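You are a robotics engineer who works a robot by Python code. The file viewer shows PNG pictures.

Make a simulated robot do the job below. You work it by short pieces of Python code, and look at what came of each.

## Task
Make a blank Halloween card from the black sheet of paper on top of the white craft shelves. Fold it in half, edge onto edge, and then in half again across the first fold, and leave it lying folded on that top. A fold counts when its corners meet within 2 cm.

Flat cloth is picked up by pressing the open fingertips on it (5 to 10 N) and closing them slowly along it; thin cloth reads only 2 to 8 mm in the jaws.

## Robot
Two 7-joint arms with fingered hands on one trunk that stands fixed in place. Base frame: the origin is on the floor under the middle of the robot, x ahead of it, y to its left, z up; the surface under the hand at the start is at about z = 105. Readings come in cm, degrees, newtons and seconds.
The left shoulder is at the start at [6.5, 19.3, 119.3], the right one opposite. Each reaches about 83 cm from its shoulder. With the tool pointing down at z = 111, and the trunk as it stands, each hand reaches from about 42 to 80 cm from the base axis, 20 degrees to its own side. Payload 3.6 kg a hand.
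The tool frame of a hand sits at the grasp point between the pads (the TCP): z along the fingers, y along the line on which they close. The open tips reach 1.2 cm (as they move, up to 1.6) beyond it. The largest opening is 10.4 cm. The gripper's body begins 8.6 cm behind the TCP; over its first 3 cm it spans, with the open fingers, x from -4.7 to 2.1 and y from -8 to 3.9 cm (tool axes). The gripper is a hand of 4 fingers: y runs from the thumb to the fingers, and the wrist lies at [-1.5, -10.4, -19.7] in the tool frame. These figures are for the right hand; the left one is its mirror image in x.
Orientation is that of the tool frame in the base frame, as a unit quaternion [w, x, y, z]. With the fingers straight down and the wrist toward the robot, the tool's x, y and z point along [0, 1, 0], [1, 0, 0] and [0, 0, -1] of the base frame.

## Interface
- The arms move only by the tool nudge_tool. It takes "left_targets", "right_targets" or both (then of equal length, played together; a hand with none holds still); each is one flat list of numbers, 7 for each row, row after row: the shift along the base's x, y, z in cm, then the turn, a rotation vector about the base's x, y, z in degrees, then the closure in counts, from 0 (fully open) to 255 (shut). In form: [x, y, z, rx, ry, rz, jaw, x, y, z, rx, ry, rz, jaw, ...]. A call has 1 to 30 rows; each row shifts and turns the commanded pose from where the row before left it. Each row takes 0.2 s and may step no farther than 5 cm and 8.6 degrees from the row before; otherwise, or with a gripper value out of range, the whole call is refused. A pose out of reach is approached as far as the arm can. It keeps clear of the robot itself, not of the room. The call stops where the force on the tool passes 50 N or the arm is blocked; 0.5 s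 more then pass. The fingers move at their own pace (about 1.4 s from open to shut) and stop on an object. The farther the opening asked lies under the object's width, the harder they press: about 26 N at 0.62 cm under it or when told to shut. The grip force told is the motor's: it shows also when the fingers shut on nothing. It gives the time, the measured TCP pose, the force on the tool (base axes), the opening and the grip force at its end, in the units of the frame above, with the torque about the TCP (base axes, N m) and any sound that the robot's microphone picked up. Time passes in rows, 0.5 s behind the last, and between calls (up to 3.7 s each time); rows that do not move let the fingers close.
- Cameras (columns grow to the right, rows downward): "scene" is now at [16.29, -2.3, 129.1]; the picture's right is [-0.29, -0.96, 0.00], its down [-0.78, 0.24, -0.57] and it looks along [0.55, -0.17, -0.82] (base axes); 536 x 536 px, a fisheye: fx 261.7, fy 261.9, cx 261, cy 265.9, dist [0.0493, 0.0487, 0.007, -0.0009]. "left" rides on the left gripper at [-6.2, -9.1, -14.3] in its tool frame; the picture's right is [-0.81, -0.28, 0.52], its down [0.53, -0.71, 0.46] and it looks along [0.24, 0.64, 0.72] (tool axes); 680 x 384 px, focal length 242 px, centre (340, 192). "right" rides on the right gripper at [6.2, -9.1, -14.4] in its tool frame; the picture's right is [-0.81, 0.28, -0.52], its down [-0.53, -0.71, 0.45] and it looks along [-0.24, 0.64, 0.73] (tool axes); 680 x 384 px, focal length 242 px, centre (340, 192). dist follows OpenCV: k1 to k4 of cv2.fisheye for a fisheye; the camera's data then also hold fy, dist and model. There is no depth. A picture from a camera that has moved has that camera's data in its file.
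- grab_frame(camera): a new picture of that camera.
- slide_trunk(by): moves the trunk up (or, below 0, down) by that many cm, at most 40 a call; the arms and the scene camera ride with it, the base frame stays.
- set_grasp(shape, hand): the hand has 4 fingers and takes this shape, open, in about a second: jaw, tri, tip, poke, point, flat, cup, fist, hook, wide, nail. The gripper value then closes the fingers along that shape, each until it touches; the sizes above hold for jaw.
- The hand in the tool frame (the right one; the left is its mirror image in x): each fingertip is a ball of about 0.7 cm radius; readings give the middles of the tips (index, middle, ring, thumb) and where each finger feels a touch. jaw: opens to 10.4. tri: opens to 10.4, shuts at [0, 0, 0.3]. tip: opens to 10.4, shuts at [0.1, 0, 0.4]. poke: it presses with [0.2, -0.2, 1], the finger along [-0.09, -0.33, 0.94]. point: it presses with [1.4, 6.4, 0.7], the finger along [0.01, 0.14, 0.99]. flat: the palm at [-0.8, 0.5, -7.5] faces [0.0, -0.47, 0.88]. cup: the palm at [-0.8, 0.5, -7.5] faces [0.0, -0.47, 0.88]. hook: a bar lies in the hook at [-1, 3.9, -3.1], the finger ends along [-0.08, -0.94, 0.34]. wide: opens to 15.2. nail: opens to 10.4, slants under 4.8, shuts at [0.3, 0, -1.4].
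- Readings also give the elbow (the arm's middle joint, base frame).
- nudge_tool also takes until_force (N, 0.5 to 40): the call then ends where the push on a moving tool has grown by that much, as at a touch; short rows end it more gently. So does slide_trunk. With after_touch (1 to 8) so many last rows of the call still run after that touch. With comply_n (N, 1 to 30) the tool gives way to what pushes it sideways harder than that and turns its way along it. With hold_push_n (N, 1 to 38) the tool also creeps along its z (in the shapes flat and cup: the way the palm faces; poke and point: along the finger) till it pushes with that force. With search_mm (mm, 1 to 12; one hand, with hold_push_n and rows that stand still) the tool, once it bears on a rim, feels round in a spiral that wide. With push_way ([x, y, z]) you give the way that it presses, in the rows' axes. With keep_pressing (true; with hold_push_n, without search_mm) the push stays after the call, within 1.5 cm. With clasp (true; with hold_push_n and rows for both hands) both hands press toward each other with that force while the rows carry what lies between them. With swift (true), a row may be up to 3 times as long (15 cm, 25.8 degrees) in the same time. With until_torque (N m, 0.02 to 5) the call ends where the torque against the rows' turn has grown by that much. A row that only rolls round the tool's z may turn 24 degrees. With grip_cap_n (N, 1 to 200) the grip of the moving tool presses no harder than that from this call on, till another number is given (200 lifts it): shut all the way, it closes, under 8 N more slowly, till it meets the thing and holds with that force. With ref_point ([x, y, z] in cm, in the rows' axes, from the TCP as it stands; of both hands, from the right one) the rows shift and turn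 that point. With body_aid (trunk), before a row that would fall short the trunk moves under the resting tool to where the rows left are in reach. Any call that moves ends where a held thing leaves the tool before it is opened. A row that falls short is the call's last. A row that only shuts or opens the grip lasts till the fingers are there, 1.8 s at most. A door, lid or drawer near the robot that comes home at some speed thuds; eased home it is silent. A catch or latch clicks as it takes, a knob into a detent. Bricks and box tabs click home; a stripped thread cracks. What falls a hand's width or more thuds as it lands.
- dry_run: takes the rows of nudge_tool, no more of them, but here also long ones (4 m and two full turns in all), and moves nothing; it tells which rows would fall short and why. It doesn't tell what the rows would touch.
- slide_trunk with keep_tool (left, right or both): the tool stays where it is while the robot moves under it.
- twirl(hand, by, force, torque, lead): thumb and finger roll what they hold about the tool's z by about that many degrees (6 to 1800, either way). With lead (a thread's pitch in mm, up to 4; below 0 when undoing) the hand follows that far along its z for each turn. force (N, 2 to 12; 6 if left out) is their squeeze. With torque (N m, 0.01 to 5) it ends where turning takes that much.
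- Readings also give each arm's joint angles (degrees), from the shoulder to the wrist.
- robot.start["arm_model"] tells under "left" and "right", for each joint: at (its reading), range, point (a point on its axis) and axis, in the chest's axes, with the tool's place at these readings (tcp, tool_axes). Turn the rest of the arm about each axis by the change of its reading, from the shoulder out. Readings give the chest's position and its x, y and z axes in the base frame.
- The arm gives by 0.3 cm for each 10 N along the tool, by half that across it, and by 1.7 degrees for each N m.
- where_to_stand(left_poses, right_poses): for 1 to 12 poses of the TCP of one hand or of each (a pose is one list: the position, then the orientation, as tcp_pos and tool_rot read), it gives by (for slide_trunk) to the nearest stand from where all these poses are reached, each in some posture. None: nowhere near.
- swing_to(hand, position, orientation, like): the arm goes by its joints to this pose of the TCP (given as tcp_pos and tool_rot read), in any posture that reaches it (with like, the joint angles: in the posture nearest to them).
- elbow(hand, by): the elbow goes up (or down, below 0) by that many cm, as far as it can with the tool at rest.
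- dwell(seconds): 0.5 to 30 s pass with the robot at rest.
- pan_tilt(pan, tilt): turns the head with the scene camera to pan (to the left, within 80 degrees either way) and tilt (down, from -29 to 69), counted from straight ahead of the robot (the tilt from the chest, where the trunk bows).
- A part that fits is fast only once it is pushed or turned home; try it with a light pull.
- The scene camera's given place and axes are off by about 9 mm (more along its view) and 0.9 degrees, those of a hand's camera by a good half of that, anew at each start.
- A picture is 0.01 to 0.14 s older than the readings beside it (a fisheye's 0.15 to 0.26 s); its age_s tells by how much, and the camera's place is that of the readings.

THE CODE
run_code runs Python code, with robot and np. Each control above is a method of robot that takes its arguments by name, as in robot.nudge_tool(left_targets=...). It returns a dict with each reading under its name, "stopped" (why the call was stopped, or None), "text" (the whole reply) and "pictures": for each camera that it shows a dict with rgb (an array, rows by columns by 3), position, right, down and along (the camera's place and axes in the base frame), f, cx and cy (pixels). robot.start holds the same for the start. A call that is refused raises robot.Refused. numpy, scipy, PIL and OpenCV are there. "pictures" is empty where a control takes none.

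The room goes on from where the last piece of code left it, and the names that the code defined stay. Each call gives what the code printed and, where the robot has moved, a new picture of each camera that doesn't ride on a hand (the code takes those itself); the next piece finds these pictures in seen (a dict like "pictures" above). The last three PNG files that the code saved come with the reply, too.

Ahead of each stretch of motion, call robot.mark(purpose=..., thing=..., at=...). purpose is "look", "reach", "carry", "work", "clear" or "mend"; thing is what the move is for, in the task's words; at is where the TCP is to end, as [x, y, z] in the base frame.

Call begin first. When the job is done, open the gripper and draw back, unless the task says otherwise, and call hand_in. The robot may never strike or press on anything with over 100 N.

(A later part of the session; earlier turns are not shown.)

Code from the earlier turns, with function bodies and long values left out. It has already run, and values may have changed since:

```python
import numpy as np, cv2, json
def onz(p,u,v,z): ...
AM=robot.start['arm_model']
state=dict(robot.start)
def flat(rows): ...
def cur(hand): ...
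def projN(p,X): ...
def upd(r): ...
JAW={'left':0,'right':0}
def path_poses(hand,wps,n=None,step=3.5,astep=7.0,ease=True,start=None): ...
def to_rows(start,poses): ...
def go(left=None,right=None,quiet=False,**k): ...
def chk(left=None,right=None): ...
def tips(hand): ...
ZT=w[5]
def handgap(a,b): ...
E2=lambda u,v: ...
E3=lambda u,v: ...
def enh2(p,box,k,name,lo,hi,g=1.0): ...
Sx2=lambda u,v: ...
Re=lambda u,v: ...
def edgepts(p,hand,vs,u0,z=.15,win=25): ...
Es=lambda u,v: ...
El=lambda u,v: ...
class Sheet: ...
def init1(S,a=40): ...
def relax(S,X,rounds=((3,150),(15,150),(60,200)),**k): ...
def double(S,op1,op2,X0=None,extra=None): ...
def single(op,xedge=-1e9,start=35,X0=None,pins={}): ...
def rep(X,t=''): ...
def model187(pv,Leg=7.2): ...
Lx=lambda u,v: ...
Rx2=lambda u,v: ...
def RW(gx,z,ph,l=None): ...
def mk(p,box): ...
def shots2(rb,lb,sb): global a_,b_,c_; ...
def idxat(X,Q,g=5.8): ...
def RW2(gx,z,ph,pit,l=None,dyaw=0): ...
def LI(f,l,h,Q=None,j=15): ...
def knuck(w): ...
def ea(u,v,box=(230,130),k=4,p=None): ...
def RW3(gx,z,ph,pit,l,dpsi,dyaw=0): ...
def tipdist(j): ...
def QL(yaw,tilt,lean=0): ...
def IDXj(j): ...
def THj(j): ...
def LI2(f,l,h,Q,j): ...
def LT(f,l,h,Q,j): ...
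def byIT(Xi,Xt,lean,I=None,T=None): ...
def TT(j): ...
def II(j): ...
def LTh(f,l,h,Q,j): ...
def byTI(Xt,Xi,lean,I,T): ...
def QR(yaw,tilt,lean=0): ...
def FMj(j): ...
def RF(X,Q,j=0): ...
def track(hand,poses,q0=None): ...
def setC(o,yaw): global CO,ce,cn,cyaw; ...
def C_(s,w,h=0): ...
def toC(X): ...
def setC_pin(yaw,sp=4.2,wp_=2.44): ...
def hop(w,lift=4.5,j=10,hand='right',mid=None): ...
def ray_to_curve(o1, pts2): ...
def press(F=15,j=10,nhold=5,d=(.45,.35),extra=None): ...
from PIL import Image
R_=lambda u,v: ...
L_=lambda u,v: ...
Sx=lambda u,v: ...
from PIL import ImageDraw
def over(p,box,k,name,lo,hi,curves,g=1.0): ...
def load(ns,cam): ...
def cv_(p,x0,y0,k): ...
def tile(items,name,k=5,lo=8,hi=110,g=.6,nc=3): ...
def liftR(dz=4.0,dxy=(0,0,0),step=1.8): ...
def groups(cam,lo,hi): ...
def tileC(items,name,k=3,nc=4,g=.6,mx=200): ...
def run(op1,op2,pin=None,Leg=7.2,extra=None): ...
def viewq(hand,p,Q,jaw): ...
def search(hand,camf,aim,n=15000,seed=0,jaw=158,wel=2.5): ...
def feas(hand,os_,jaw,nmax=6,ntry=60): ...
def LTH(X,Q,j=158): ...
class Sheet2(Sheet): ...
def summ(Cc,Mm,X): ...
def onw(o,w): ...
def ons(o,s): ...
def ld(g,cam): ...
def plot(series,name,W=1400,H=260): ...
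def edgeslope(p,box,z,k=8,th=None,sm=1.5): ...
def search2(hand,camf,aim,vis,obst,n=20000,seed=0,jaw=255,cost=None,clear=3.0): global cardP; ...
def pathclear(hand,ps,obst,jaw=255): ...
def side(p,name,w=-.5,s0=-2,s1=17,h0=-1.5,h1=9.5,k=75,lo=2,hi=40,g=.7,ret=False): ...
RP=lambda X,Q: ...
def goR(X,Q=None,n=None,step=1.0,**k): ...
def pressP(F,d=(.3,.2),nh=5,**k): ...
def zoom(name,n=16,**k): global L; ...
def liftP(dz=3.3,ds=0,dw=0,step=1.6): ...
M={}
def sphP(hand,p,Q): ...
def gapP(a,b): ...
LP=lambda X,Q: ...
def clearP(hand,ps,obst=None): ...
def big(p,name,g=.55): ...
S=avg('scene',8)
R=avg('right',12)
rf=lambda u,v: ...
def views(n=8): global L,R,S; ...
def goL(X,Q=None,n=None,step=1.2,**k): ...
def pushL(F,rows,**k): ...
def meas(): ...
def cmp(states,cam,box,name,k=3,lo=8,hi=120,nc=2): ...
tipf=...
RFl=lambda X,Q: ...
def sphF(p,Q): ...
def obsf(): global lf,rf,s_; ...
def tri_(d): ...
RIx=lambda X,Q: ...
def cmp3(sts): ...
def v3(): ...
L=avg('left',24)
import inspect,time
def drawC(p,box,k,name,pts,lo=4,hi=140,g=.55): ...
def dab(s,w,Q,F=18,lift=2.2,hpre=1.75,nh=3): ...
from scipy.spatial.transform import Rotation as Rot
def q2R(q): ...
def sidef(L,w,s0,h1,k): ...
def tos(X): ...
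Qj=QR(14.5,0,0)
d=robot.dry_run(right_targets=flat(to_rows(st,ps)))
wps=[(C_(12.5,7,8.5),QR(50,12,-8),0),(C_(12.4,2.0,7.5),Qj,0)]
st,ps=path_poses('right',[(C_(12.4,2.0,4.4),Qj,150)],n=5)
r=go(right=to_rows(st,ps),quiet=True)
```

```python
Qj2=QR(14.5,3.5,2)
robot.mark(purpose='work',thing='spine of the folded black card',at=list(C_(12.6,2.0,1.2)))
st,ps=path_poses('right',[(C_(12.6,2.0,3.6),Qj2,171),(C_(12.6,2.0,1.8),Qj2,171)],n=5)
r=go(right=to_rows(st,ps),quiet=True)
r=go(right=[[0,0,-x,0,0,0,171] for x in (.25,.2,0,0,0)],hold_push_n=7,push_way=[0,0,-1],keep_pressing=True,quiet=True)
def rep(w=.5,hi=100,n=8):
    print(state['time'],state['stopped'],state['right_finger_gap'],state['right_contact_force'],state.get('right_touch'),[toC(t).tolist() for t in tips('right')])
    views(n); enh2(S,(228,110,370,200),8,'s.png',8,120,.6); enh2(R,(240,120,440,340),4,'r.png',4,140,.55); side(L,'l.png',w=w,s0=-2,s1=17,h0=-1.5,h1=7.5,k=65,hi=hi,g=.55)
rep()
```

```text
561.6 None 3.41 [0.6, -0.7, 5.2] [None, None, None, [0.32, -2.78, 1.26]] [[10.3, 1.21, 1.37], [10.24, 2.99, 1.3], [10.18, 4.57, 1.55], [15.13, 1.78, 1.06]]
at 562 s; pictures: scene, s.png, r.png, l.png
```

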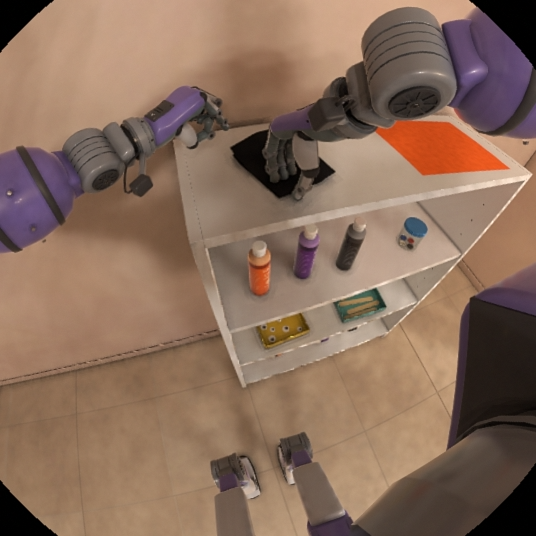

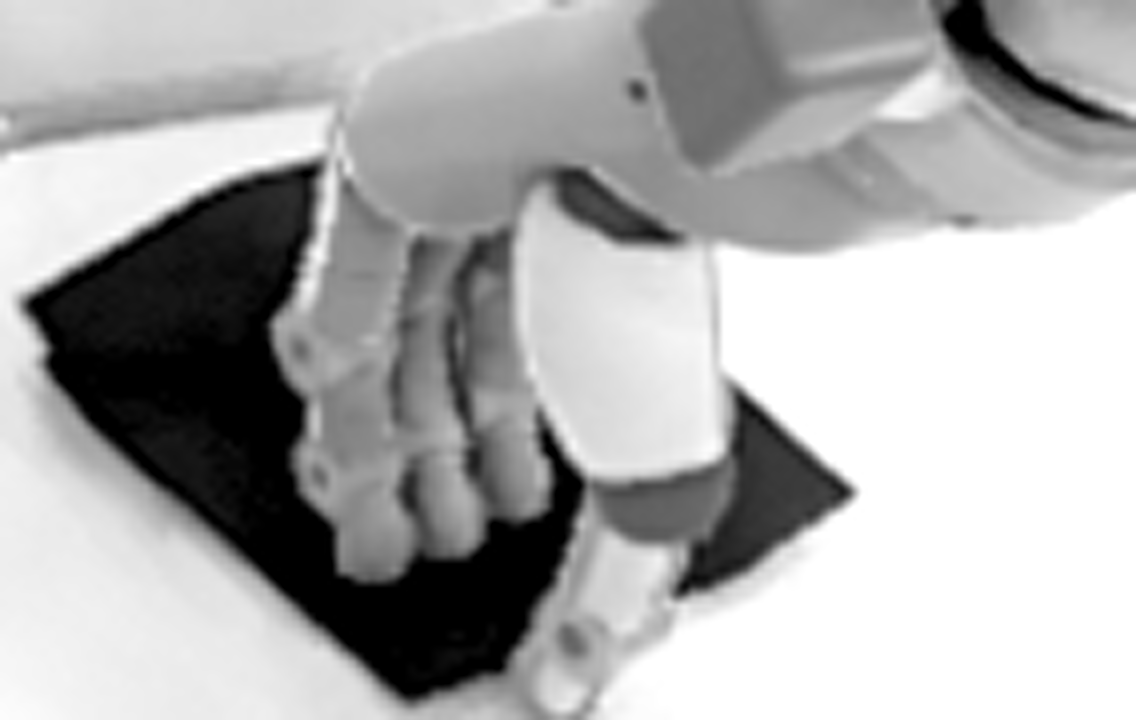

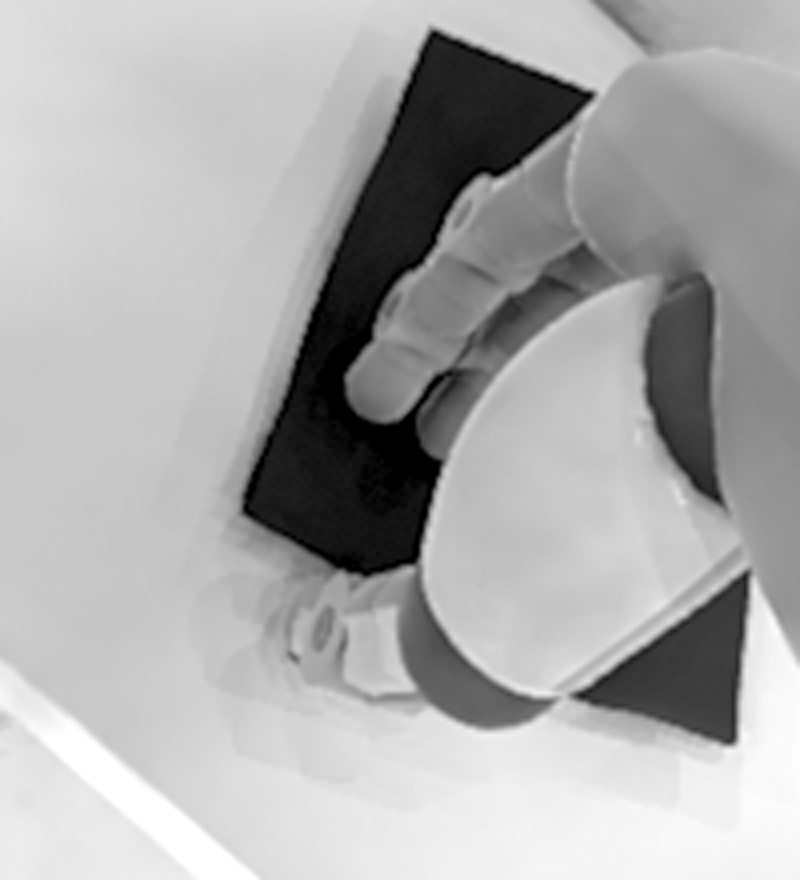

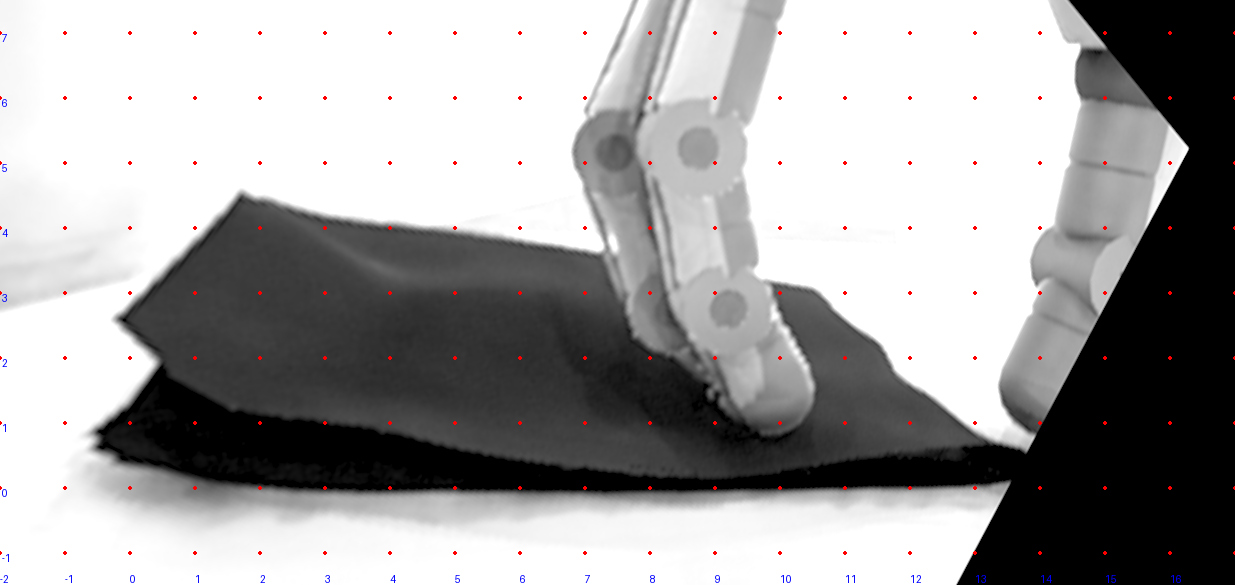

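```python
rv=cn*2.2
rp=list(-ce*2.7+[0,0,-1.1])
r=go(right=[[0,0,0,rv[0],rv[1],0,171]]*2+[[0,0,0,0,0,0,171]]*2,ref_point=rp,hold_push_n=9,push_way=[0,0,-1],keep_pressing=True,quiet=True)
print(state['right_contact_force'],state.get('right_touch'),[toC(t).tolist() for t in tips('right')])
def pinchstep(j0,j1,n=2,F=9,nh=2):
    rows=[]
    for i in range(1,n+1):
        d=-ce*(j1-j0)/n*.047/2; rows.append([d[0],d[1],0,0,0,0,j0+(j1-j0)*i/n])
    rows+=[[0,0,0,0,0,0,j1]]*nh
    return go(right=rows,hold_push_n=F,push_way=[0,0,-1],keep_pressing=True,quiet=True)
if any(state['right_touch'][:3]):
    pinchstep(171,190)
rep()
```

```text
[0.9, -1.0, 8.4] [None, None, None, [0.32, -2.78, 1.26]] [[9.98, 1.3, 1.25], [9.95, 3.04, 1.14], [9.83, 4.66, 1.45], [14.79, 1.85, 1.3]]
562.9 None 3.19 [0.9, -1.0, 8.4] [None, None, None, [0.32, -2.78, 1.26]] [[9.98, 1.3, 1.25], [9.95, 3.04, 1.14], [9.83, 4.66, 1.45], [14.79, 1.85, 1.3]]
at 563 s; pictures: scene, s.png, r.png, l.png
```

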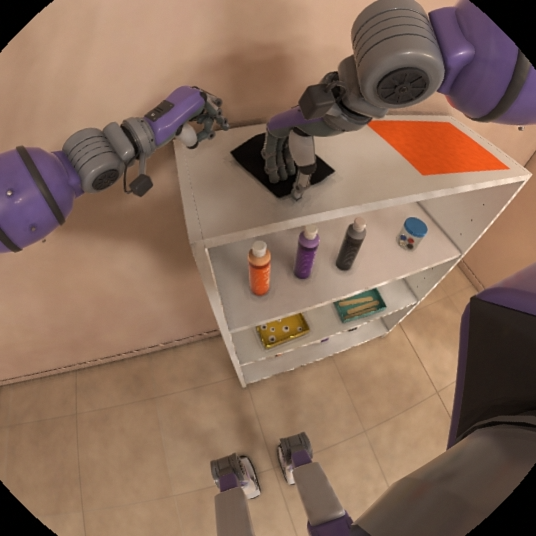

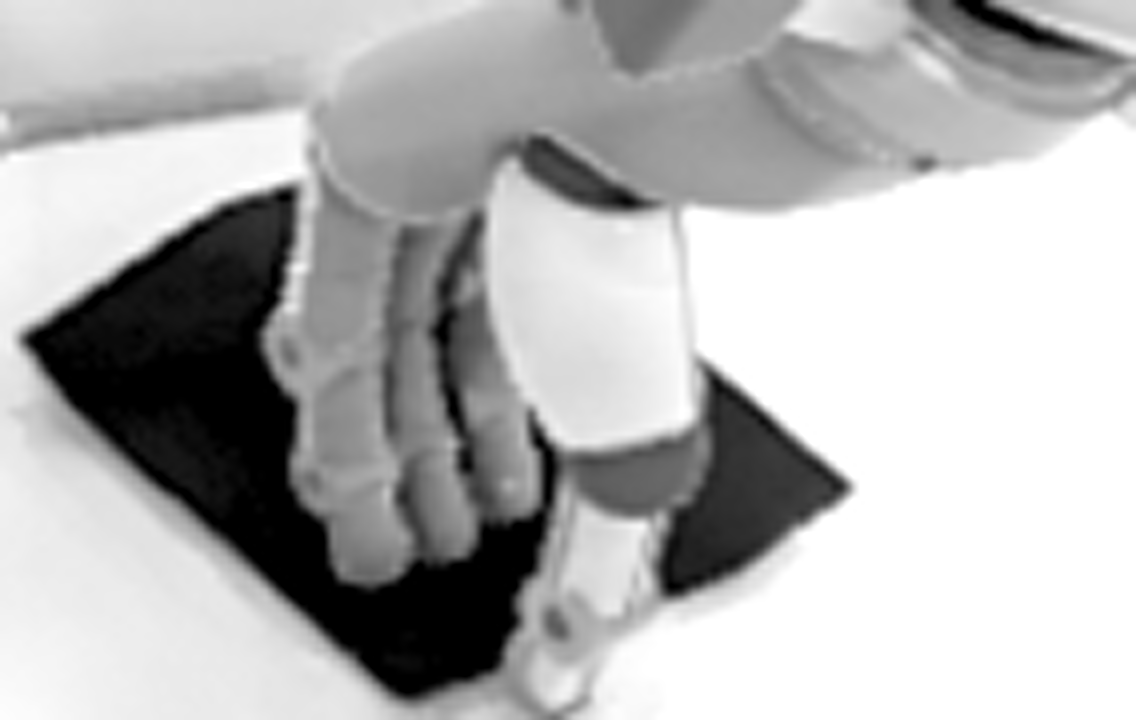

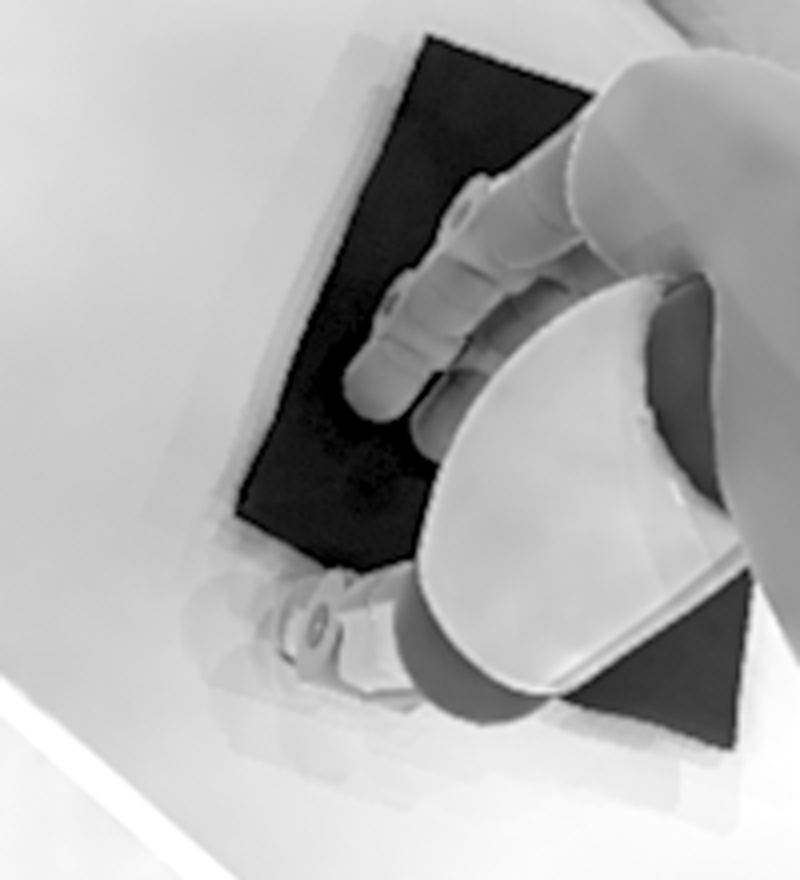

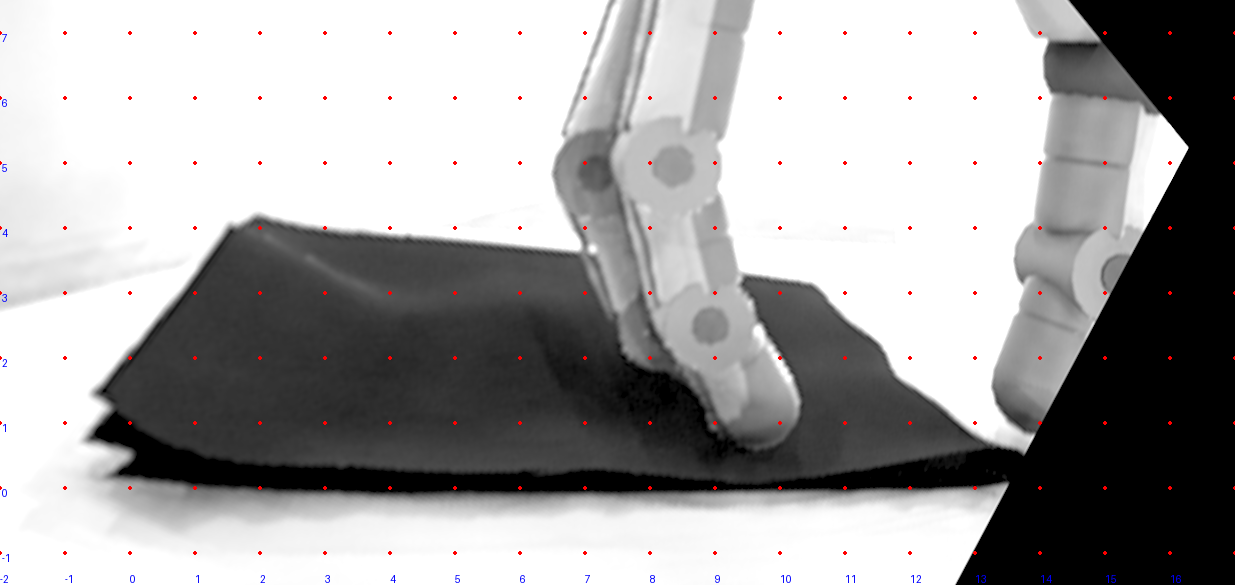

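```python
print(state['text'])
```

```text
time: 562.9
left_tcp_pos: [60.32, -9.46, 109.43]
left_tool_rot: [0.429, 0.871, 0.199, 0.132]
left_contact_force: [0.4, -1.3, -0.4]
left_mean force: [0.39, 0.31, 0.09]
left_ft_torque: [0.0, 0.0, -0.01]
left_finger_gap: 0.0
left_grip_force: 0.0
left_shape: poke
left_fingertips: [[-0.2, 0.08, 0.29], [0.83, -0.29, -4.66], [2.46, -0.65, -5.53], [-0.59, -0.36, -4.04]]
left_joint angles: [109.4, 32.9, -91.7, 91.3, -131.1, -6.7, -148.2]
left_elbow: [34.06, 33.59, 115.98]
right_tcp_pos: [45.15, -15.34, 106.34]
right_tool_rot: [-0.016, 0.611, 0.791, 0.008]
right_contact_force: [0.9, -1.0, 8.4]
right_mean force: [0.93, -0.75, 8.33]
right_still pressing with: 9
right_ft_torque: [-0.03, -0.19, 0.02]
right_finger_gap: 3.19
right_grip_force: 0.0
right_shape: jaw
right_fingertips: [[0.62, 2.37, 0.32], [-1.12, 2.4, 0.37], [-2.73, 2.51, 0.01], [0.09, -2.44, 0.29]]
right_joint angles: [-18.2, 122.4, 52.1, 131.8, 76.8, -55.0, 64.0]
right_elbow: [21.0, -44.34, 131.31]
right joints allow a turn about the tool's z of: [90.0, -160.0]
trunk travel left (down, up): [-42.5, 11.1]
chest position: [4.69, -0.02, 120.07]
chest axes: [[0.8985, 0.0, -0.4391], [0.0, 1.0, -0.0001], [0.4391, 0.0001, 0.8985]]
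head pan, tilt: [-16.8, 54.9]
at 563 s; pictures: none, as the robot has not moved
```

```python
for k in ('left_touch','right_touch'): state.pop(k,None)
rv=-cn*1.8
rp=list(ce*2.4+[0,0,-1.1])
rows=[[0,0,0,rv[0],rv[1],0,171]]
for j in (180,190):
    d=-ce*.22; rows.append([d[0],d[1],0,0,0,0,j])
rows+=[[0,0,0,0,0,0,190]]*2
r=go(right=rows,ref_point=rp,hold_push_n=9,push_way=[0,0,-1],keep_pressing=True,quiet=True)
def cop():
    F=np.array(state['right_contact_force']); T=np.array(state['right_ft_torque'])*100
    T=T-np.cross([0,0,-1.1],F); x=-T[1]/F[2]; y=T[0]/F[2]; return toC(cur('right')[0]+[x,y,-1.1])
print(cop()); rep()
```

```text
[11.32  2.7   0.33]
564.5 None 2.52 [0.5, 0.0, 10.3] [None, None, None, [0.43, -1.62, 1.1]] [[11.12, 1.28, 1.19], [10.94, 2.9, 1.2], [11.24, 4.6, 1.4], [14.39, 1.68, 1.23]]
at 564 s; pictures: scene, s.png, r.png, l.png
```

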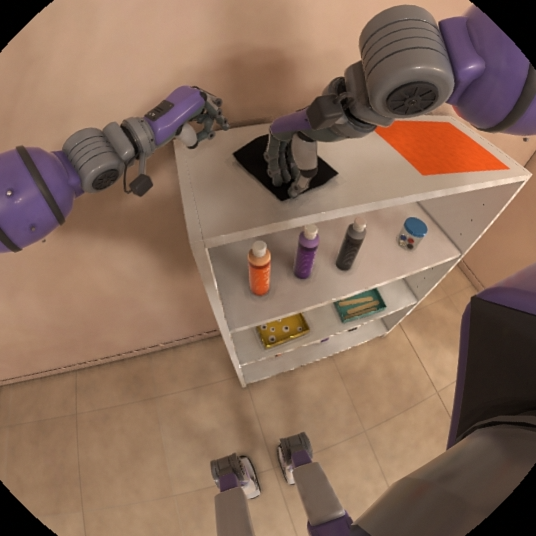

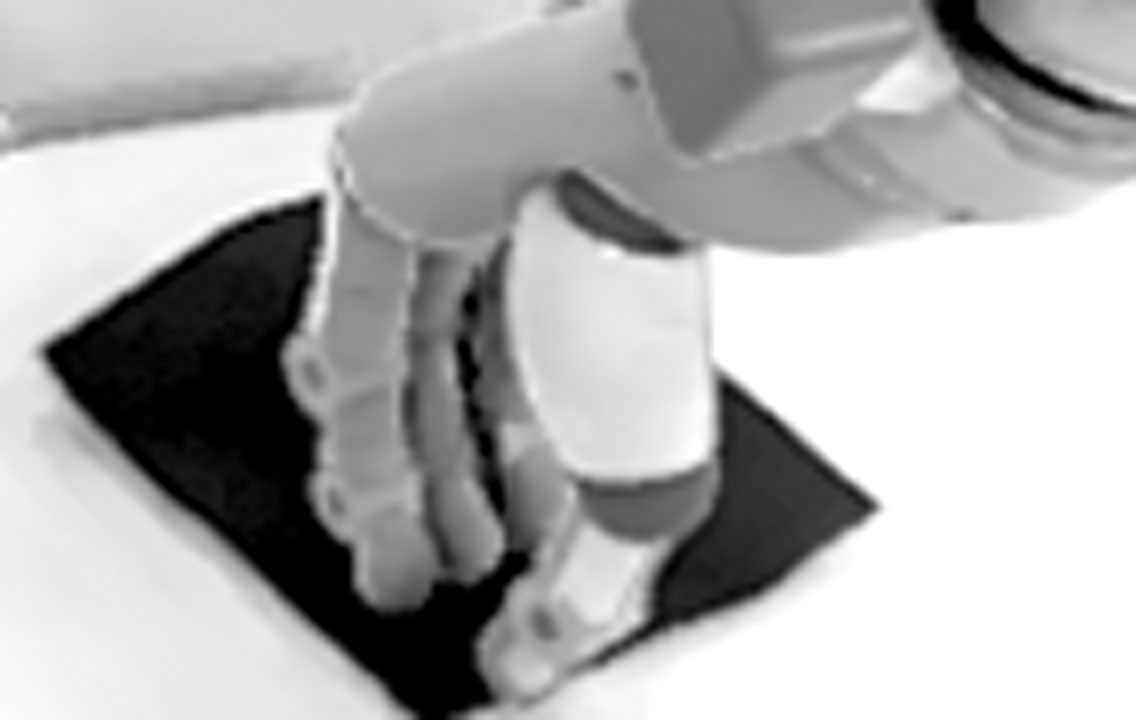

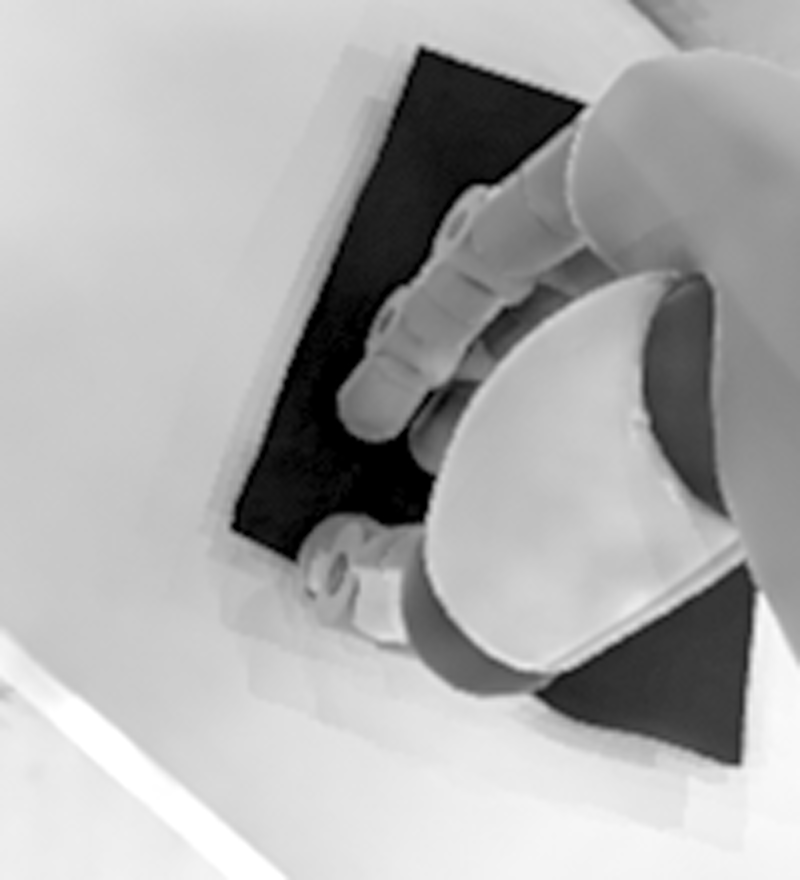

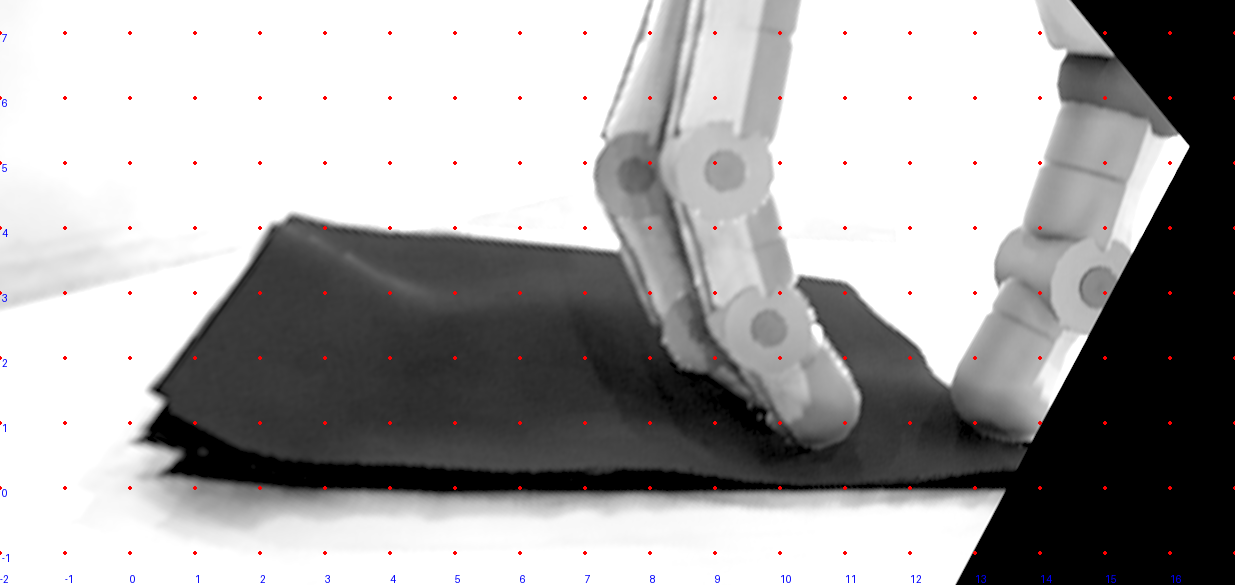

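```python
import scipy.sparse as sp, scipy.sparse.linalg as spl
class Sheet:
    def __init__(m,NI=7,a=2.0,b=1.905,diag=0):
        m.NI=NI; m.a=a; m.b=b; I=2*NI+1; J=13; m.I=I; m.J=J; id_=lambda i,j:i*J+j; m.id=id_
        m.U=np.array([[i*a,j*b] for i in range(I) for j in range(J)])
        T=[]
        for i in range(I-1):
            for j in range(J-1):
                A,B,Cc,D=id_(i,j),id_(i+1,j),id_(i+1,j+1),id_(i,j+1)
                fl=((i>=NI)^(j>=6)) if diag==0 else ((i+j)%2 if diag==1 else 0)
                T+=[(A,B,Cc),(A,Cc,D)] if not fl else [(A,B,D),(B,Cc,D)]
        m.T=np.array(T); E={}
        for t in T:
            for k in range(3): E.setdefault(tuple(sorted((t[k],t[(k+1)%3]))),[]).append((t[k],t[(k+1)%3],t[(k+2)%3]))
        m.E=np.array(list(E)); m.L0=np.linalg.norm(m.U[m.E[:,0]]-m.U[m.E[:,1]],axis=1)
        m.H=np.array([(v[0][0],v[0][1],v[0][2],v[1][2]) for v in E.values() if len(v)==2])
        l=np.linalg.norm(m.U[m.H[:,0]]-m.U[m.H[:,1]],axis=1); m.k=l**2/(a*b)
        m.hi=m.H[:,:2]//J; m.hj=m.H[:,:2]%J; m.t0=np.zeros(len(m.H))
        X=[]
        for i in range(I):
            for j in range(J):
                ii=i if i<=NI else 2*NI-i; jj=j if j<=6 else 12-j
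                ds=(NI-ii)/NI; dw=(6-jj)/6
                lo=dw*(.1+.25*ds) if j>6 else 0
                h=lo if i<=NI else 1.2*ds+(dw*(.1+.25*ds)*ds*0+ (dw*.1 if j>6 else dw*.5*ds))
                X.append([ii*a,-jj*b,h+.05])
        m.X=np.array(X); m.X[:,1]*=-1; m.X[:,0]*=-1   # right-handed: x=-s, y=+w mirrored later
        P=[]
        for ii in range(NI+1):
            for jj in range(7):
                v=[id_(ii,jj),id_(ii,12-jj),id_(2*NI-ii,12-jj),id_(2*NI-ii,jj)]
                for k in range(3):
                    if v[k]!=v[k+1]: P.append((v[k],v[k+1],k))
        m.P=np.array(sorted(set(P)))
        m.sg=np.sign(np.cross(m.X[m.T[:,1]]-m.X[m.T[:,0]],m.X[m.T[:,2]]-m.X[m.T[:,0]])[:,2])
        m.g=0.0012; m.ke=300.; m.kc=300.; m.cons=[]
        th,_=m.ang(m.X); m.s1=np.sign(th)
    def ang(m,X):
        x0,x1,x2,x3=[X[m.H[:,k]] for k in range(4)]; e=x1-x0; le=np.linalg.norm(e,axis=1,keepdims=True)
        n1=np.cross(e,x2-x0); n2=np.cross(x3-x0,e); a1=np.linalg.norm(n1,axis=1,keepdims=True); a2=np.linalg.norm(n2,axis=1,keepdims=True)
        u1=n1/a1; u2=n2/a2; th=np.arctan2((np.cross(u1,u2)*e/le).sum(1),(u1*u2).sum(1))
        g2=-u1*le/a1; g3=-u2*le/a2
        t2=((x2-x0)*e).sum(1,keepdims=True)/le**2; t3=((x3-x0)*e).sum(1,keepdims=True)/le**2
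        g1=-t2*g2-t3*g3; g0=-(1-t2)*g2-(1-t3)*g3
        return th,np.stack([g0,g1,g2,g3],1)
    def normals(m,X):
        n=np.cross(X[m.T[:,1]]-X[m.T[:,0]],X[m.T[:,2]]-X[m.T[:,0]])*m.sg[:,None]; N=np.zeros_like(X)
        for k in range(3): np.add.at(N,m.T[:,k],n)
        n=N[m.P[:,0]]+N[m.P[:,1]]; return n/np.linalg.norm(n,axis=1,keepdims=True)
    def res(m,X,n,jac=True):
        R=[];rows=[];cols=[];vals=[];off=0
        def add(r,idx,G):
            nonlocal off
            R.append(r)
            if jac and len(r):
                rr=np.broadcast_to(off+np.arange(len(r))[:,None,None],G.shape); cc=idx[:,:,None]*3+np.arange(3)
                rows.append(rr.ravel()); cols.append(cc.ravel()); vals.append(G.ravel())
            off+=len(r)
        d=X[m.E[:,1]]-X[m.E[:,0]]; l=np.linalg.norm(d,axis=1); u=d/l[:,None]; q=m.ke**.5
        add(q*(l-m.L0),m.E,q*np.stack([-u,u],1))
        th,G=m.ang(X); dth=(th-m.t0+np.pi)%(2*np.pi)-np.pi; q=m.k**.5; add(q*dth,m.H,G*q[:,None,None]); m.dth=dth
        gp=((X[m.P[:,1]]-X[m.P[:,0]])*n).sum(1)-.02; a=gp<0; q=m.kc**.5; add(q*gp[a],m.P[a,:2],q*np.stack([-n[a],n[a]],1))
        a=np.where(X[:,2]<0)[0]; ez=np.array([0,0,1.]); add(q*X[a,2],a[:,None],q*np.tile(ez,(len(a),1,1)))
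        a=np.arange(len(X)); q=(m.g/50)**.5; add(q*(X[:,2]+50),a[:,None],q*np.tile(ez,(len(a),1,1)))
        for v,dr,val,kk,uni in m.cons:
            r=X[v]@dr-val
            if uni and r>0: continue
            add(np.array([kk**.5*r]),np.array([[v]]),kk**.5*np.array(dr,float)[None,None])
        r=np.concatenate(R)
        if not jac: return r
        return r,sp.csr_matrix((np.concatenate(vals),(np.concatenate(rows),np.concatenate(cols))),shape=(off,X.size))
    def solve(m,it=200,tol=2e-4):
        X=m.X; lam=.3
        for k in range(it):
            n=m.normals(X); r,Jm=m.res(X,n); A=(Jm.T@Jm).tocsc(); g=Jm.T@r; e0=r@r
            for _ in range(12):
                dx=spl.spsolve(A+lam*sp.eye(X.size,format='csc'),-g).reshape(-1,3)
                r2=m.res(X+dx,n,False)
                if r2@r2<e0: break
                lam*=4
            else: break
            X=X+dx; lam=max(lam/3,1e-4)
            if np.abs(dx).max()<tol and lam<.01: break
        m.X=X; m.res(X,m.normals(X),False); return k
    def line_i(m,i,js=range(12)): return (m.hi[:,0]==i)&(m.hi[:,1]==i)&np.isin(m.hj.min(1),list(js))
    def line_j(m,j,is_=None): return (m.hj[:,0]==j)&(m.hj[:,1]==j)&np.isin(m.hi.min(1),list(is_ if is_ is not None else range(m.I)))
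    def report(m):
        X=m.X; N=2*m.NI; c=[X[m.id(0,0)],X[m.id(0,12)],X[m.id(N,12)],X[m.id(N,0)],X[m.id(0,6)],X[m.id(N,6)]]
        return 'h c1..4 %s ridge %s nose %s max %.1f | d14 %.2f d12 %.2f d34 %.2f dr %.2f'%(np.round([x[2] for x in c[:4]],1),np.round([c[4][2],c[5][2]],1),np.round([X[m.id(m.NI,j)][2] for j in (0,3,6)],1),X[:,2].max(),*[np.linalg.norm(c[p]-c[q]) for p,q in((0,3),(0,1),(2,3),(4,5))])
m=Sheet()
th,G=m.ang(m.X); X2=m.X+np.random.randn(*m.X.shape)*1e-6; th2,_=m.ang(X2); print(np.abs((th2-th)-(G*(X2-m.X)[m.H]).sum((1,2))).max())
print(np.degrees(th[m.line_i(7)]).round(),np.degrees(th[m.line_j(6)]).round())
```

```text
3.429046991850546e-12
[ 173.  173.  174.  174.  174.  175. -175. -175. -176. -176. -176. -176.] [ 178.  178.  179.  179.  179.  179.  179. -180.  180.  179.  179.  179.  178.  178.]
at 564 s; pictures: none, as the robot has not moved
```

```python
D2=np.pi/180
def base(diag=0,nose=135,f1=152,top2=20,top1=8,low=8,flare=20):
    m=Sheet(diag=diag)
    def seti(i,deg,js=range(6),lay=(0,1)):
        if 0 in lay: m.t0[m.line_i(i,js)]=deg*D2
        if 1 in lay: m.t0[m.line_i(i,[11-j for j in js])]=-deg*D2
    m.seti=seti
    seti(7,nose); m.k[m.line_i(7)]*=.5; m.t0[m.line_j(6)]=f1*D2
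    seti(9,top2,range(4)); seti(8,top1); seti(6,low); seti(5,low); seti(13,-flare)
    return m
def roof(m,jj,deg,iis=None):
    lo=[i for i in range(7) if iis is None or i in iis]; up=[13-i for i in lo]
    m.t0[m.line_j(jj,lo)]+=-deg*D2; m.t0[m.line_j(12-jj,lo)]+=deg*D2; m.t0[m.line_j(12-jj,up)]+=-deg*D2; m.t0[m.line_j(jj,up)]+=deg*D2
t=time.time()
for kw in (dict(),dict(nose=145),dict(top2=28,top1=15,low=10),dict(diag=1)):
    m=base(**kw); k=m.solve(); print(kw,k,m.report(),round(time.time()-t,1))
```

```text
{} 199 h c1..4 [-0.   1.   1.3  3. ] ridge [0.5 1.8] nose [1.  0.8 0.7] max 3.0 | d14 3.04 d12 0.96 d34 1.72 dr 1.32 1.7
{'nose': 145} 199 h c1..4 [0.  0.9 1.4 3. ] ridge [0.5 2. ] nose [0.7 0.7 0.6] max 3.0 | d14 3.06 d12 0.92 d34 1.67 dr 1.49 3.2
{'top2': 28, 'top1': 15, 'low': 10} 199 h c1..4 [0.  0.9 1.2 2.6] ridge [0.4 1.7] nose [0.8 0.8 0.7] max 2.6 | d14 2.66 d12 0.89 d34 1.41 dr 1.27 4.7
{'diag': 1} 199 h c1..4 [-0.   0.8  1.2  2.3] ridge [0.4 1.7] nose [1.  0.9 0.8] max 2.4 | d14 2.33 d12 0.83 d34 1.12 dr 1.22 6.1
at 564 s; pictures: none, as the robot has not moved
```

```python
import copy
def run(m,n=600):
    k=m.solve(n); return m.report()
t=time.time()
for g in (.0012,.0004):
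  for diag in (0,1):
    m0=base(diag=diag,top2=20,top1=0,low=6); m0.g=g; print('g',g,'diag',diag,'base',run(m0,800))
    for nm,f in (('roof3 20',lambda m:roof(m,3,20)),('roof3 35',lambda m:roof(m,3,35)),('valley3 30',lambda m:roof(m,3,-30)),('arch 25',lambda m:m.t0.__iadd__(25*D2*(m.line_i(8,range(6))*1.-m.line_i(8,range(6,12)))))):
        m=copy.deepcopy(m0); f(m); print('    ',nm,run(m,400))
print(time.time()-t)
```

```text
g 0.0012 diag 0 base h c1..4 [-0.   1.3  3.2  5.3] ridge [0.6 3.9] nose [0.8 0.7 0.6] max 5.3 | d14 5.33 d12 1.35 d34 2.10 dr 3.35
     roof3 20 h c1..4 [-0.   0.9  4.7  6.3] ridge [0.3 5.5] nose [0.9 0.6 0.3] max 6.7 | d14 6.37 d12 0.90 d34 1.67 dr 5.35
     roof3 35 h c1..4 [-0.   0.4  0.7  1.7] ridge [-0.   0.9] nose [1.2 1.7 0.2] max 2.9 | d14 1.76 d12 0.42 d34 1.04 dr 0.96
     valley3 30 h c1..4 [0.9 2.1 3.9 6.1] ridge [1.7 5. ] nose [0.  0.3 1.3] max 6.1 | d14 5.42 d12 1.20 d34 2.30 dr 3.36
     arch 25 h c1..4 [0.  0.9 1.3 2.8] ridge [0.5 1.8] nose [0.5 0.4 0.4] max 2.8 | d14 2.81 d12 0.91 d34 1.48 dr 1.35
g 0.0012 diag 1 base h c1..4 [-0.   1.1  3.1  4.5] ridge [0.5 3.9] nose [0.8 0.7 0.6] max 4.5 | d14 4.59 d12 1.06 d34 1.43 dr 3.42
     roof3 20 h c1..4 [-0.   0.6  4.9  6.2] ridge [0.2 5.8] nose [0.6 0.6 0.5] max 6.2 | d14 6.30 d12 0.65 d34 1.40 dr 5.67
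     roof3 35 h c1..4 [-0.   0.   0.5  1. ] ridge [-0.   0.8] nose [0.9 1.8 0.5] max 2.4 | d14 0.98 d12 0.12 d34 0.46 dr 0.76
     valley3 30 h c1..4 [0.7 1.4 3.9 5.9] ridge [1.6 5.5] nose [0.1 0.3 1.1] max 5.9 | d14 5.37 d12 0.65 d34 2.13 dr 4.02
     arch 25 h c1..4 [-0.   0.7  1.1  1.8] ridge [0.5 1.5] nose [0.6 0.5 0.5] max 2.1 | d14 1.88 d12 0.69 d34 0.74 dr 1.05
g 0.0004 diag 0 base h c1..4 [0.  1.8 6.5 8.4] ridge [0.8 7.4] nose [0.5 0.5 0.4] max 8.4 | d14 8.78 d12 1.80 d34 2.13 dr 6.87
     roof3 20 h c1..4 [-0.   1.7  7.4  8.9] ridge [0.7 8.1] nose [0.8 0.5 0. ] max 9.2 | d14 9.32 d12 1.74 d34 1.72 dr 7.82
     roof3 35 h c1..4 [-0.   1.7  5.1  6.6] ridge [0.5 5.2] nose [1.8 1.3 0.1] max 7.2 | d14 6.69 d12 1.72 d34 1.58 dr 4.88
     valley3 30 h c1..4 [1.1 2.7 7.4 9.3] ridge [1.6 8.1] nose [0.  0.3 0.9] max 9.3 | d14 9.05 d12 1.67 d34 2.34 dr 6.88
     arch 25 h c1..4 [0.  1.7 2.2 3.9] ridge [0.7 2.8] nose [0.5 0.4 0.4] max 3.9 | d14 3.97 d12 1.73 d34 1.76 dr 2.17
g 0.0004 diag 1 base h c1..4 [0.  1.6 6.8 8. ] ridge [0.6 7.4] nose [0.6 0.5 0.4] max 8.0 | d14 8.37 d12 1.57 d34 1.44 dr 7.02
     roof3 20 h c1..4 [0.  1.3 7.4 8.7] ridge [0.3 8. ] nose [0.7 0.6 0.3] max 8.7 | d14 9.05 d12 1.28 d34 1.49 dr 8.05
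     roof3 35 h c1..4 [0.  1.2 6.5 7.3] ridge [0.1 6.7] nose [1.4 1.1 0.5] max 8.2 | d14 7.46 d12 1.26 d34 0.97 dr 6.76
     valley3 30 h c1..4 [0.8 2.  6.9 8.7] ridge [1.6 8.3] nose [0.  0.3 0.9] max 8.7 | d14 8.52 d12 1.23 d34 2.17 dr 6.99
     arch 25 h c1..4 [0.  1.6 2.  3.1] ridge [0.6 2.3] nose [0.6 0.5 0.4] max 3.1 | d14 3.12 d12 1.57 d34 1.10 dr 1.75
47.50344896316528
at 564 s; pictures: none, as the robot has not moved
```

```python
def plast(m,ty=26):
    y=np.full(len(m.H),ty*D2); y[m.line_i(7)]=45*D2; y[m.line_j(6)]=28*D2
    ex=np.sign(m.dth)*np.maximum(np.abs(m.dth)-y,0); m.t0+=ex; return np.abs(ex).max()/D2
def step(m,cons,it=40,n=3,ty=26):
    m.cons=cons
    for _ in range(n):
        m.solve(it); e=plast(m,ty)
        if e<1: break
ex_,ey_,ez_=np.eye(3)
def pinch(m,js,jn,delta,i=9,ty=26,verbose=False):
    vs=[m.id(i,j) for j in js]; vn=m.id(7,jn); h0=[m.X[v,2] for v in vs]; hn=m.X[vn,2]
    for f in (.5,1):
        step(m,[(v,-ez_,-(h+(.07-h)*f),100,True) for v,h in zip(vs,h0)]+[(vn,ex_,m.X[vn,0],1,False),(vn,ey_,m.X[vn,1],1,False),(vs[0],ey_,m.X[vs[0],1],1,False)],ty=ty)
    x0=[m.X[v].copy() for v in vs]; xn=m.X[vn].copy()
    for v in [m.id(i-1,j) for j in range(7)]+[m.id(i-1,12-j) for j in range(6)]: m.X[v,2]+=.3
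    for d in np.linspace(0,delta,int(delta/.25)+2)[1:]:
        c=[(vn,ex_,xn[0],100,False),(vn,ey_,xn[1],20,False),(vn,ez_,min(xn[2],.3),20,False)]
        for v,x in zip(vs,x0): c+=[(v,ez_,.07,100,False),(v,ex_,x[0]-d,30,False)]
        c+=[(vs[0],ey_,x0[0][1],20,False)]
        step(m,c,ty=ty)
    if verbose: print('   loaded',[np.round(m.X[m.id(k,js[0])][[0,2]],1).tolist() for k in range(6,12)],'F',round(sum(30*(m.X[v,0]-(x[0]-delta)) for v,x in zip(vs,x0))*.29,1))
    m.cons=[]; m.solve(500)
def prof(m): 
    return {i:np.round(m.t0[m.line_i(i,range(6))]/D2).astype(int).tolist() for i in (7,8,9,10)}
t=time.time()
m0=base(diag=0,top2=26,top1=8,low=6,flare=24); m0.seti(9,0,range(4,6)); print(run(m0,900))
for d in (1.0,1.6):
    m=copy.deepcopy(m0); pinch(m,[4,5],4,d,verbose=True); print(d,'right',m.report(),prof(m))
    pinch(m,[1,2],1,d,verbose=True); print(d,'+left',m.report(),prof(m))
print(time.time()-t)
```

```text
h c1..4 [-0.   1.3  1.7  3.3] ridge [0.5 2.1] nose [0.7 0.6 0.5] max 3.3 | d14 3.30 d12 1.26 d34 1.53 dr 1.56
   loaded [[-12.0, -0.0], [-13.9, 0.1], [-12.3, 1.3], [-10.7, 0.1], [-8.7, 0.1], [-6.7, 0.2]] F 2.4
1.0 right h c1..4 [0.  0.9 1.4 2.5] ridge [0.5 1.6] nose [0.5 0.5 0.4] max 2.5 | d14 2.52 d12 0.89 d34 1.09 dr 1.22 {7: [135, 135, 135, 135, 135, 135], 8: [8, 12, 22, 34, 42, 43], 9: [26, 26, 22, 3, -7, -10], 10: [0, 0, 0, 0, 0, 0]}
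   loaded [[-11.7, -0.0], [-13.7, 0.1], [-12.2, 1.3], [-10.6, 0.1], [-8.6, 0.1], [-6.6, 0.2]] F 1.4
1.0 +left h c1..4 [0.  0.8 1.4 2.4] ridge [0.6 1.7] nose [0.4 0.4 0.4] max 2.4 | d14 2.46 d12 0.79 d34 1.05 dr 1.26 {7: [135, 135, 135, 135, 135, 135], 8: [52, 47, 40, 34, 42, 43], 9: [-7, -6, -1, 3, -7, -10], 10: [0, 0, 0, 0, 0, 0]}
   loaded [[-12.0, -0.0], [-14.0, 0.1], [-12.7, 1.6], [-11.2, 0.2], [-9.2, 0.1], [-7.2, 0.2]] F 3.1
1.6 right h c1..4 [0.  0.6 1.2 1.9] ridge [0.5 1.5] nose [0.2 0.2 0.3] max 1.9 | d14 2.01 d12 0.58 d34 0.76 dr 1.32 {7: [135, 135, 135, 135, 135, 135], 8: [24, 33, 46, 57, 66, 69], 9: [26, 26, 9, -7, -15, -17], 10: [0, 0, 0, 0, 0, 0]}
   loaded [[-11.9, -0.0], [-13.8, 0.1], [-12.7, 1.7], [-11.4, 0.2], [-9.4, 0.1], [-7.4, 0.1]] F 2.5
1.6 +left h c1..4 [0.  0.4 1.  1.7] ridge [0.5 1.6] nose [0.1 0.2 0.3] max 1.9 | d14 1.92 d12 0.37 d34 0.69 dr 1.31 {7: [135, 135, 135, 135, 135, 135], 8: [78, 73, 66, 57, 66, 69], 9: [-17, -16, -11, -7, -15, -17], 10: [0, 0, 0, 0, 0, 0]}
43.55036973953247
at 564 s; pictures: none, as the robot has not moved
```

```python
rc=cv_(R,240,120,4)
for nm,uv,h in (('nl',(232,527),.3),('nr',(741,764),1.5),('c4',(420,46),1.4)): print(nm,onz(*rc(*uv),ZT+h).round(2),toC(onz(*rc(*uv),ZT+h)))
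print([toC(t).tolist() for t in tips('right')])
big(R,'r.png')
im=Image.open('r.png').convert('RGB'); D=ImageDraw.Draw(im)
for y in np.arange(-30,1,2):
    uv=projN(R,np.array([[39,y,ZT]]))[0]*2+.5; D.ellipse([uv[0]-2,uv[1]-2,uv[0]+2,uv[1]+2],fill='red')
im.save('r.png')
drawC(S,(180,130,420,270),5,'s.png',[((39,y,ZT),'red') for y in np.arange(-44,1,2)],60,200,1)
for y in (-16,-19,-25):
    print(y,track('right',[(np.array([42.5,y,106.3]),QR(7,0,2)),(np.array([40.2,y,105.9]),QR(0,10,2))])[-1])
```

```text
nl [ 42.6  -13.92 105.07] [14.46 -0.07  0.3 ]
nr [ 45.37 -24.39 106.27] [14.4  10.76  1.5 ]
c4 [ 55.78  -9.68 106.17] [ 0.64 -0.87  1.4 ]
[[11.12, 1.28, 1.19], [10.94, 2.9, 1.2], [11.24, 4.6, 1.4], [14.39, 1.68, 1.23]]
-16 (array([ -5., 128.,  40., 144.,  65., -59.,  95.]), np.float64(2.58))
-19 (array([ -2., 118.,  37., 144.,  65., -60.,  85.]), np.float64(2.54))
-25 (array([ -5.,  93.,  43., 144.,  65., -69.,  62.]), np.float64(1.58))
at 564 s; pictures: r.png, s.png
```

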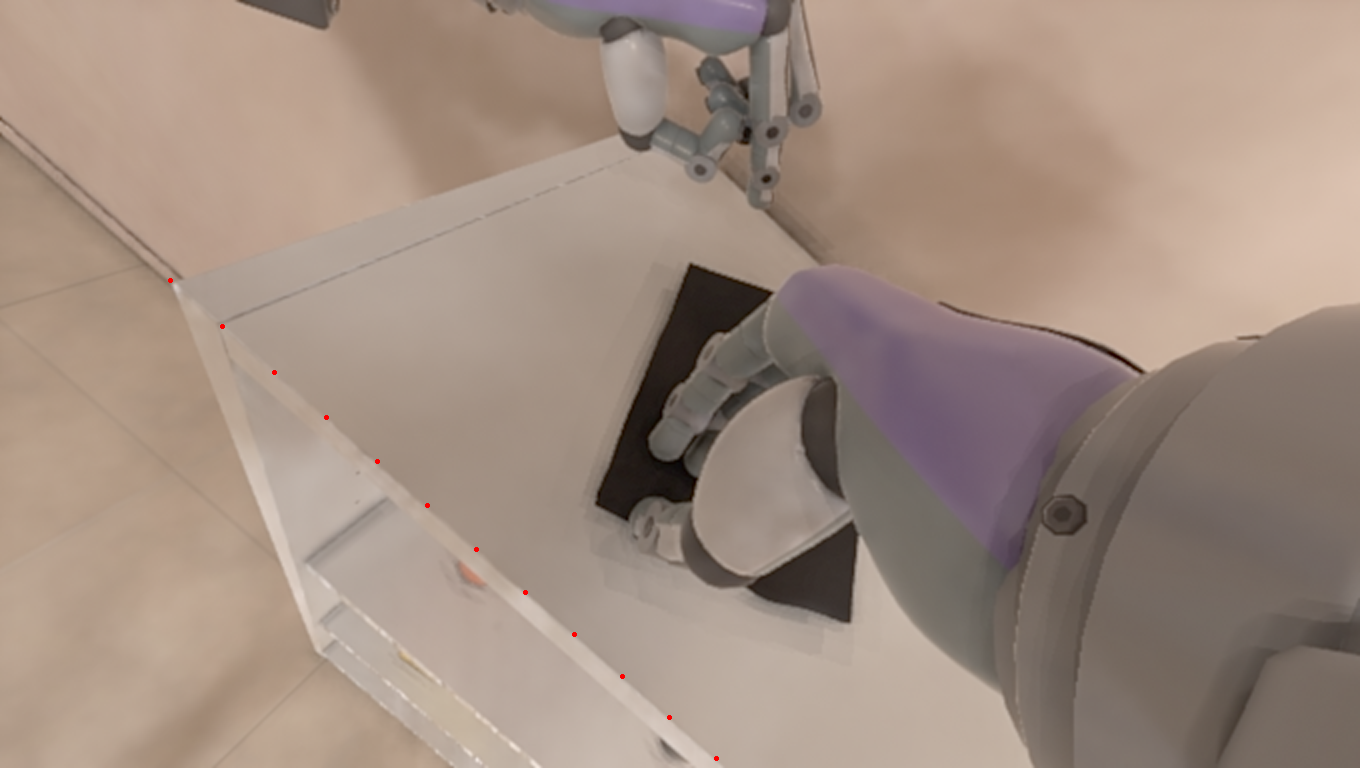

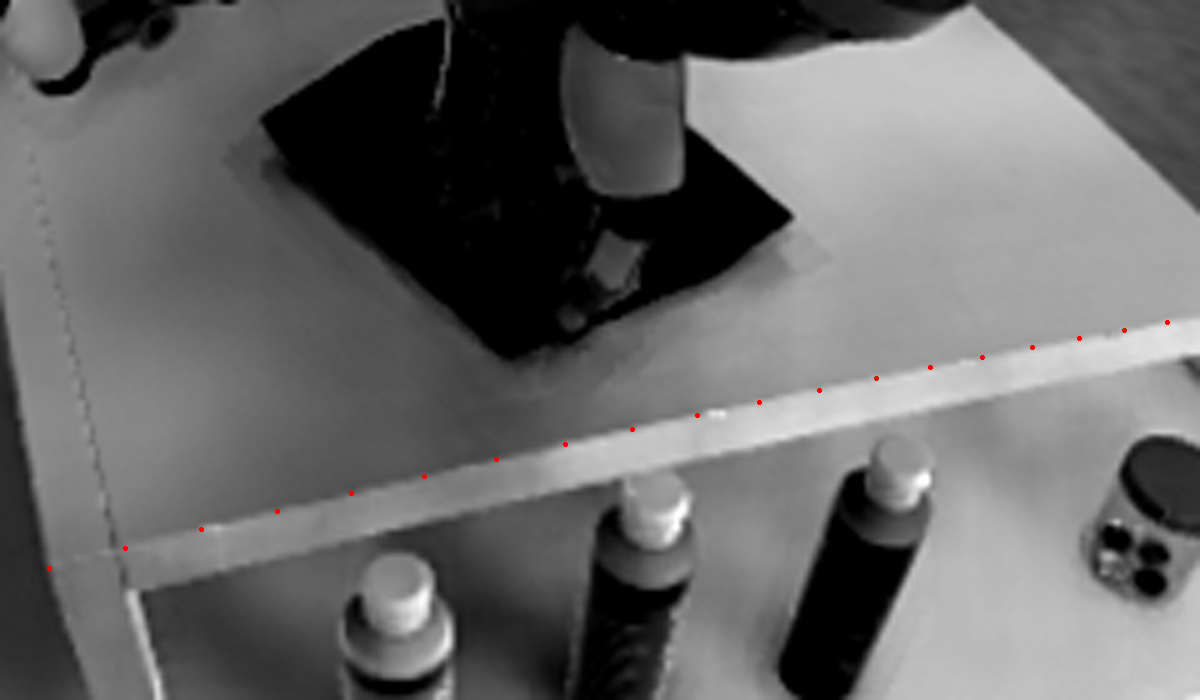

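```python
def q_(Q):
    q=Rot.from_matrix(Q).as_quat(); return [float(q[3]),float(q[0]),float(q[1]),float(q[2])]
for tilt in (6,10):
  for y in (-16,-19):
    ps_=[[40.0,y,105.9]+q_(QR(0,tilt,2)),[39.6,y-6,105.9]+q_(QR(0,tilt,2)),[39.6,y,109]+q_(QR(0,tilt,2))]
    print(tilt,y,robot.where_to_stand(right_poses=ps_)['text'])
print(robot.start['chest position'],robot.start['chest axes'],robot.start['trunk travel left (down, up)'])
```

```text
6 -16 by: -10.0
6 -19 by: -10.0
10 -16 by: 10.0
10 -19 by: 10.0
[4.64, 0.04, 120.21] [[0.8987, 0.0, -0.4386], [0.0, 1.0, 0.0], [0.4386, 0.0, 0.8987]] [-42.5, 11.1]
at 564 s; pictures: scene
```

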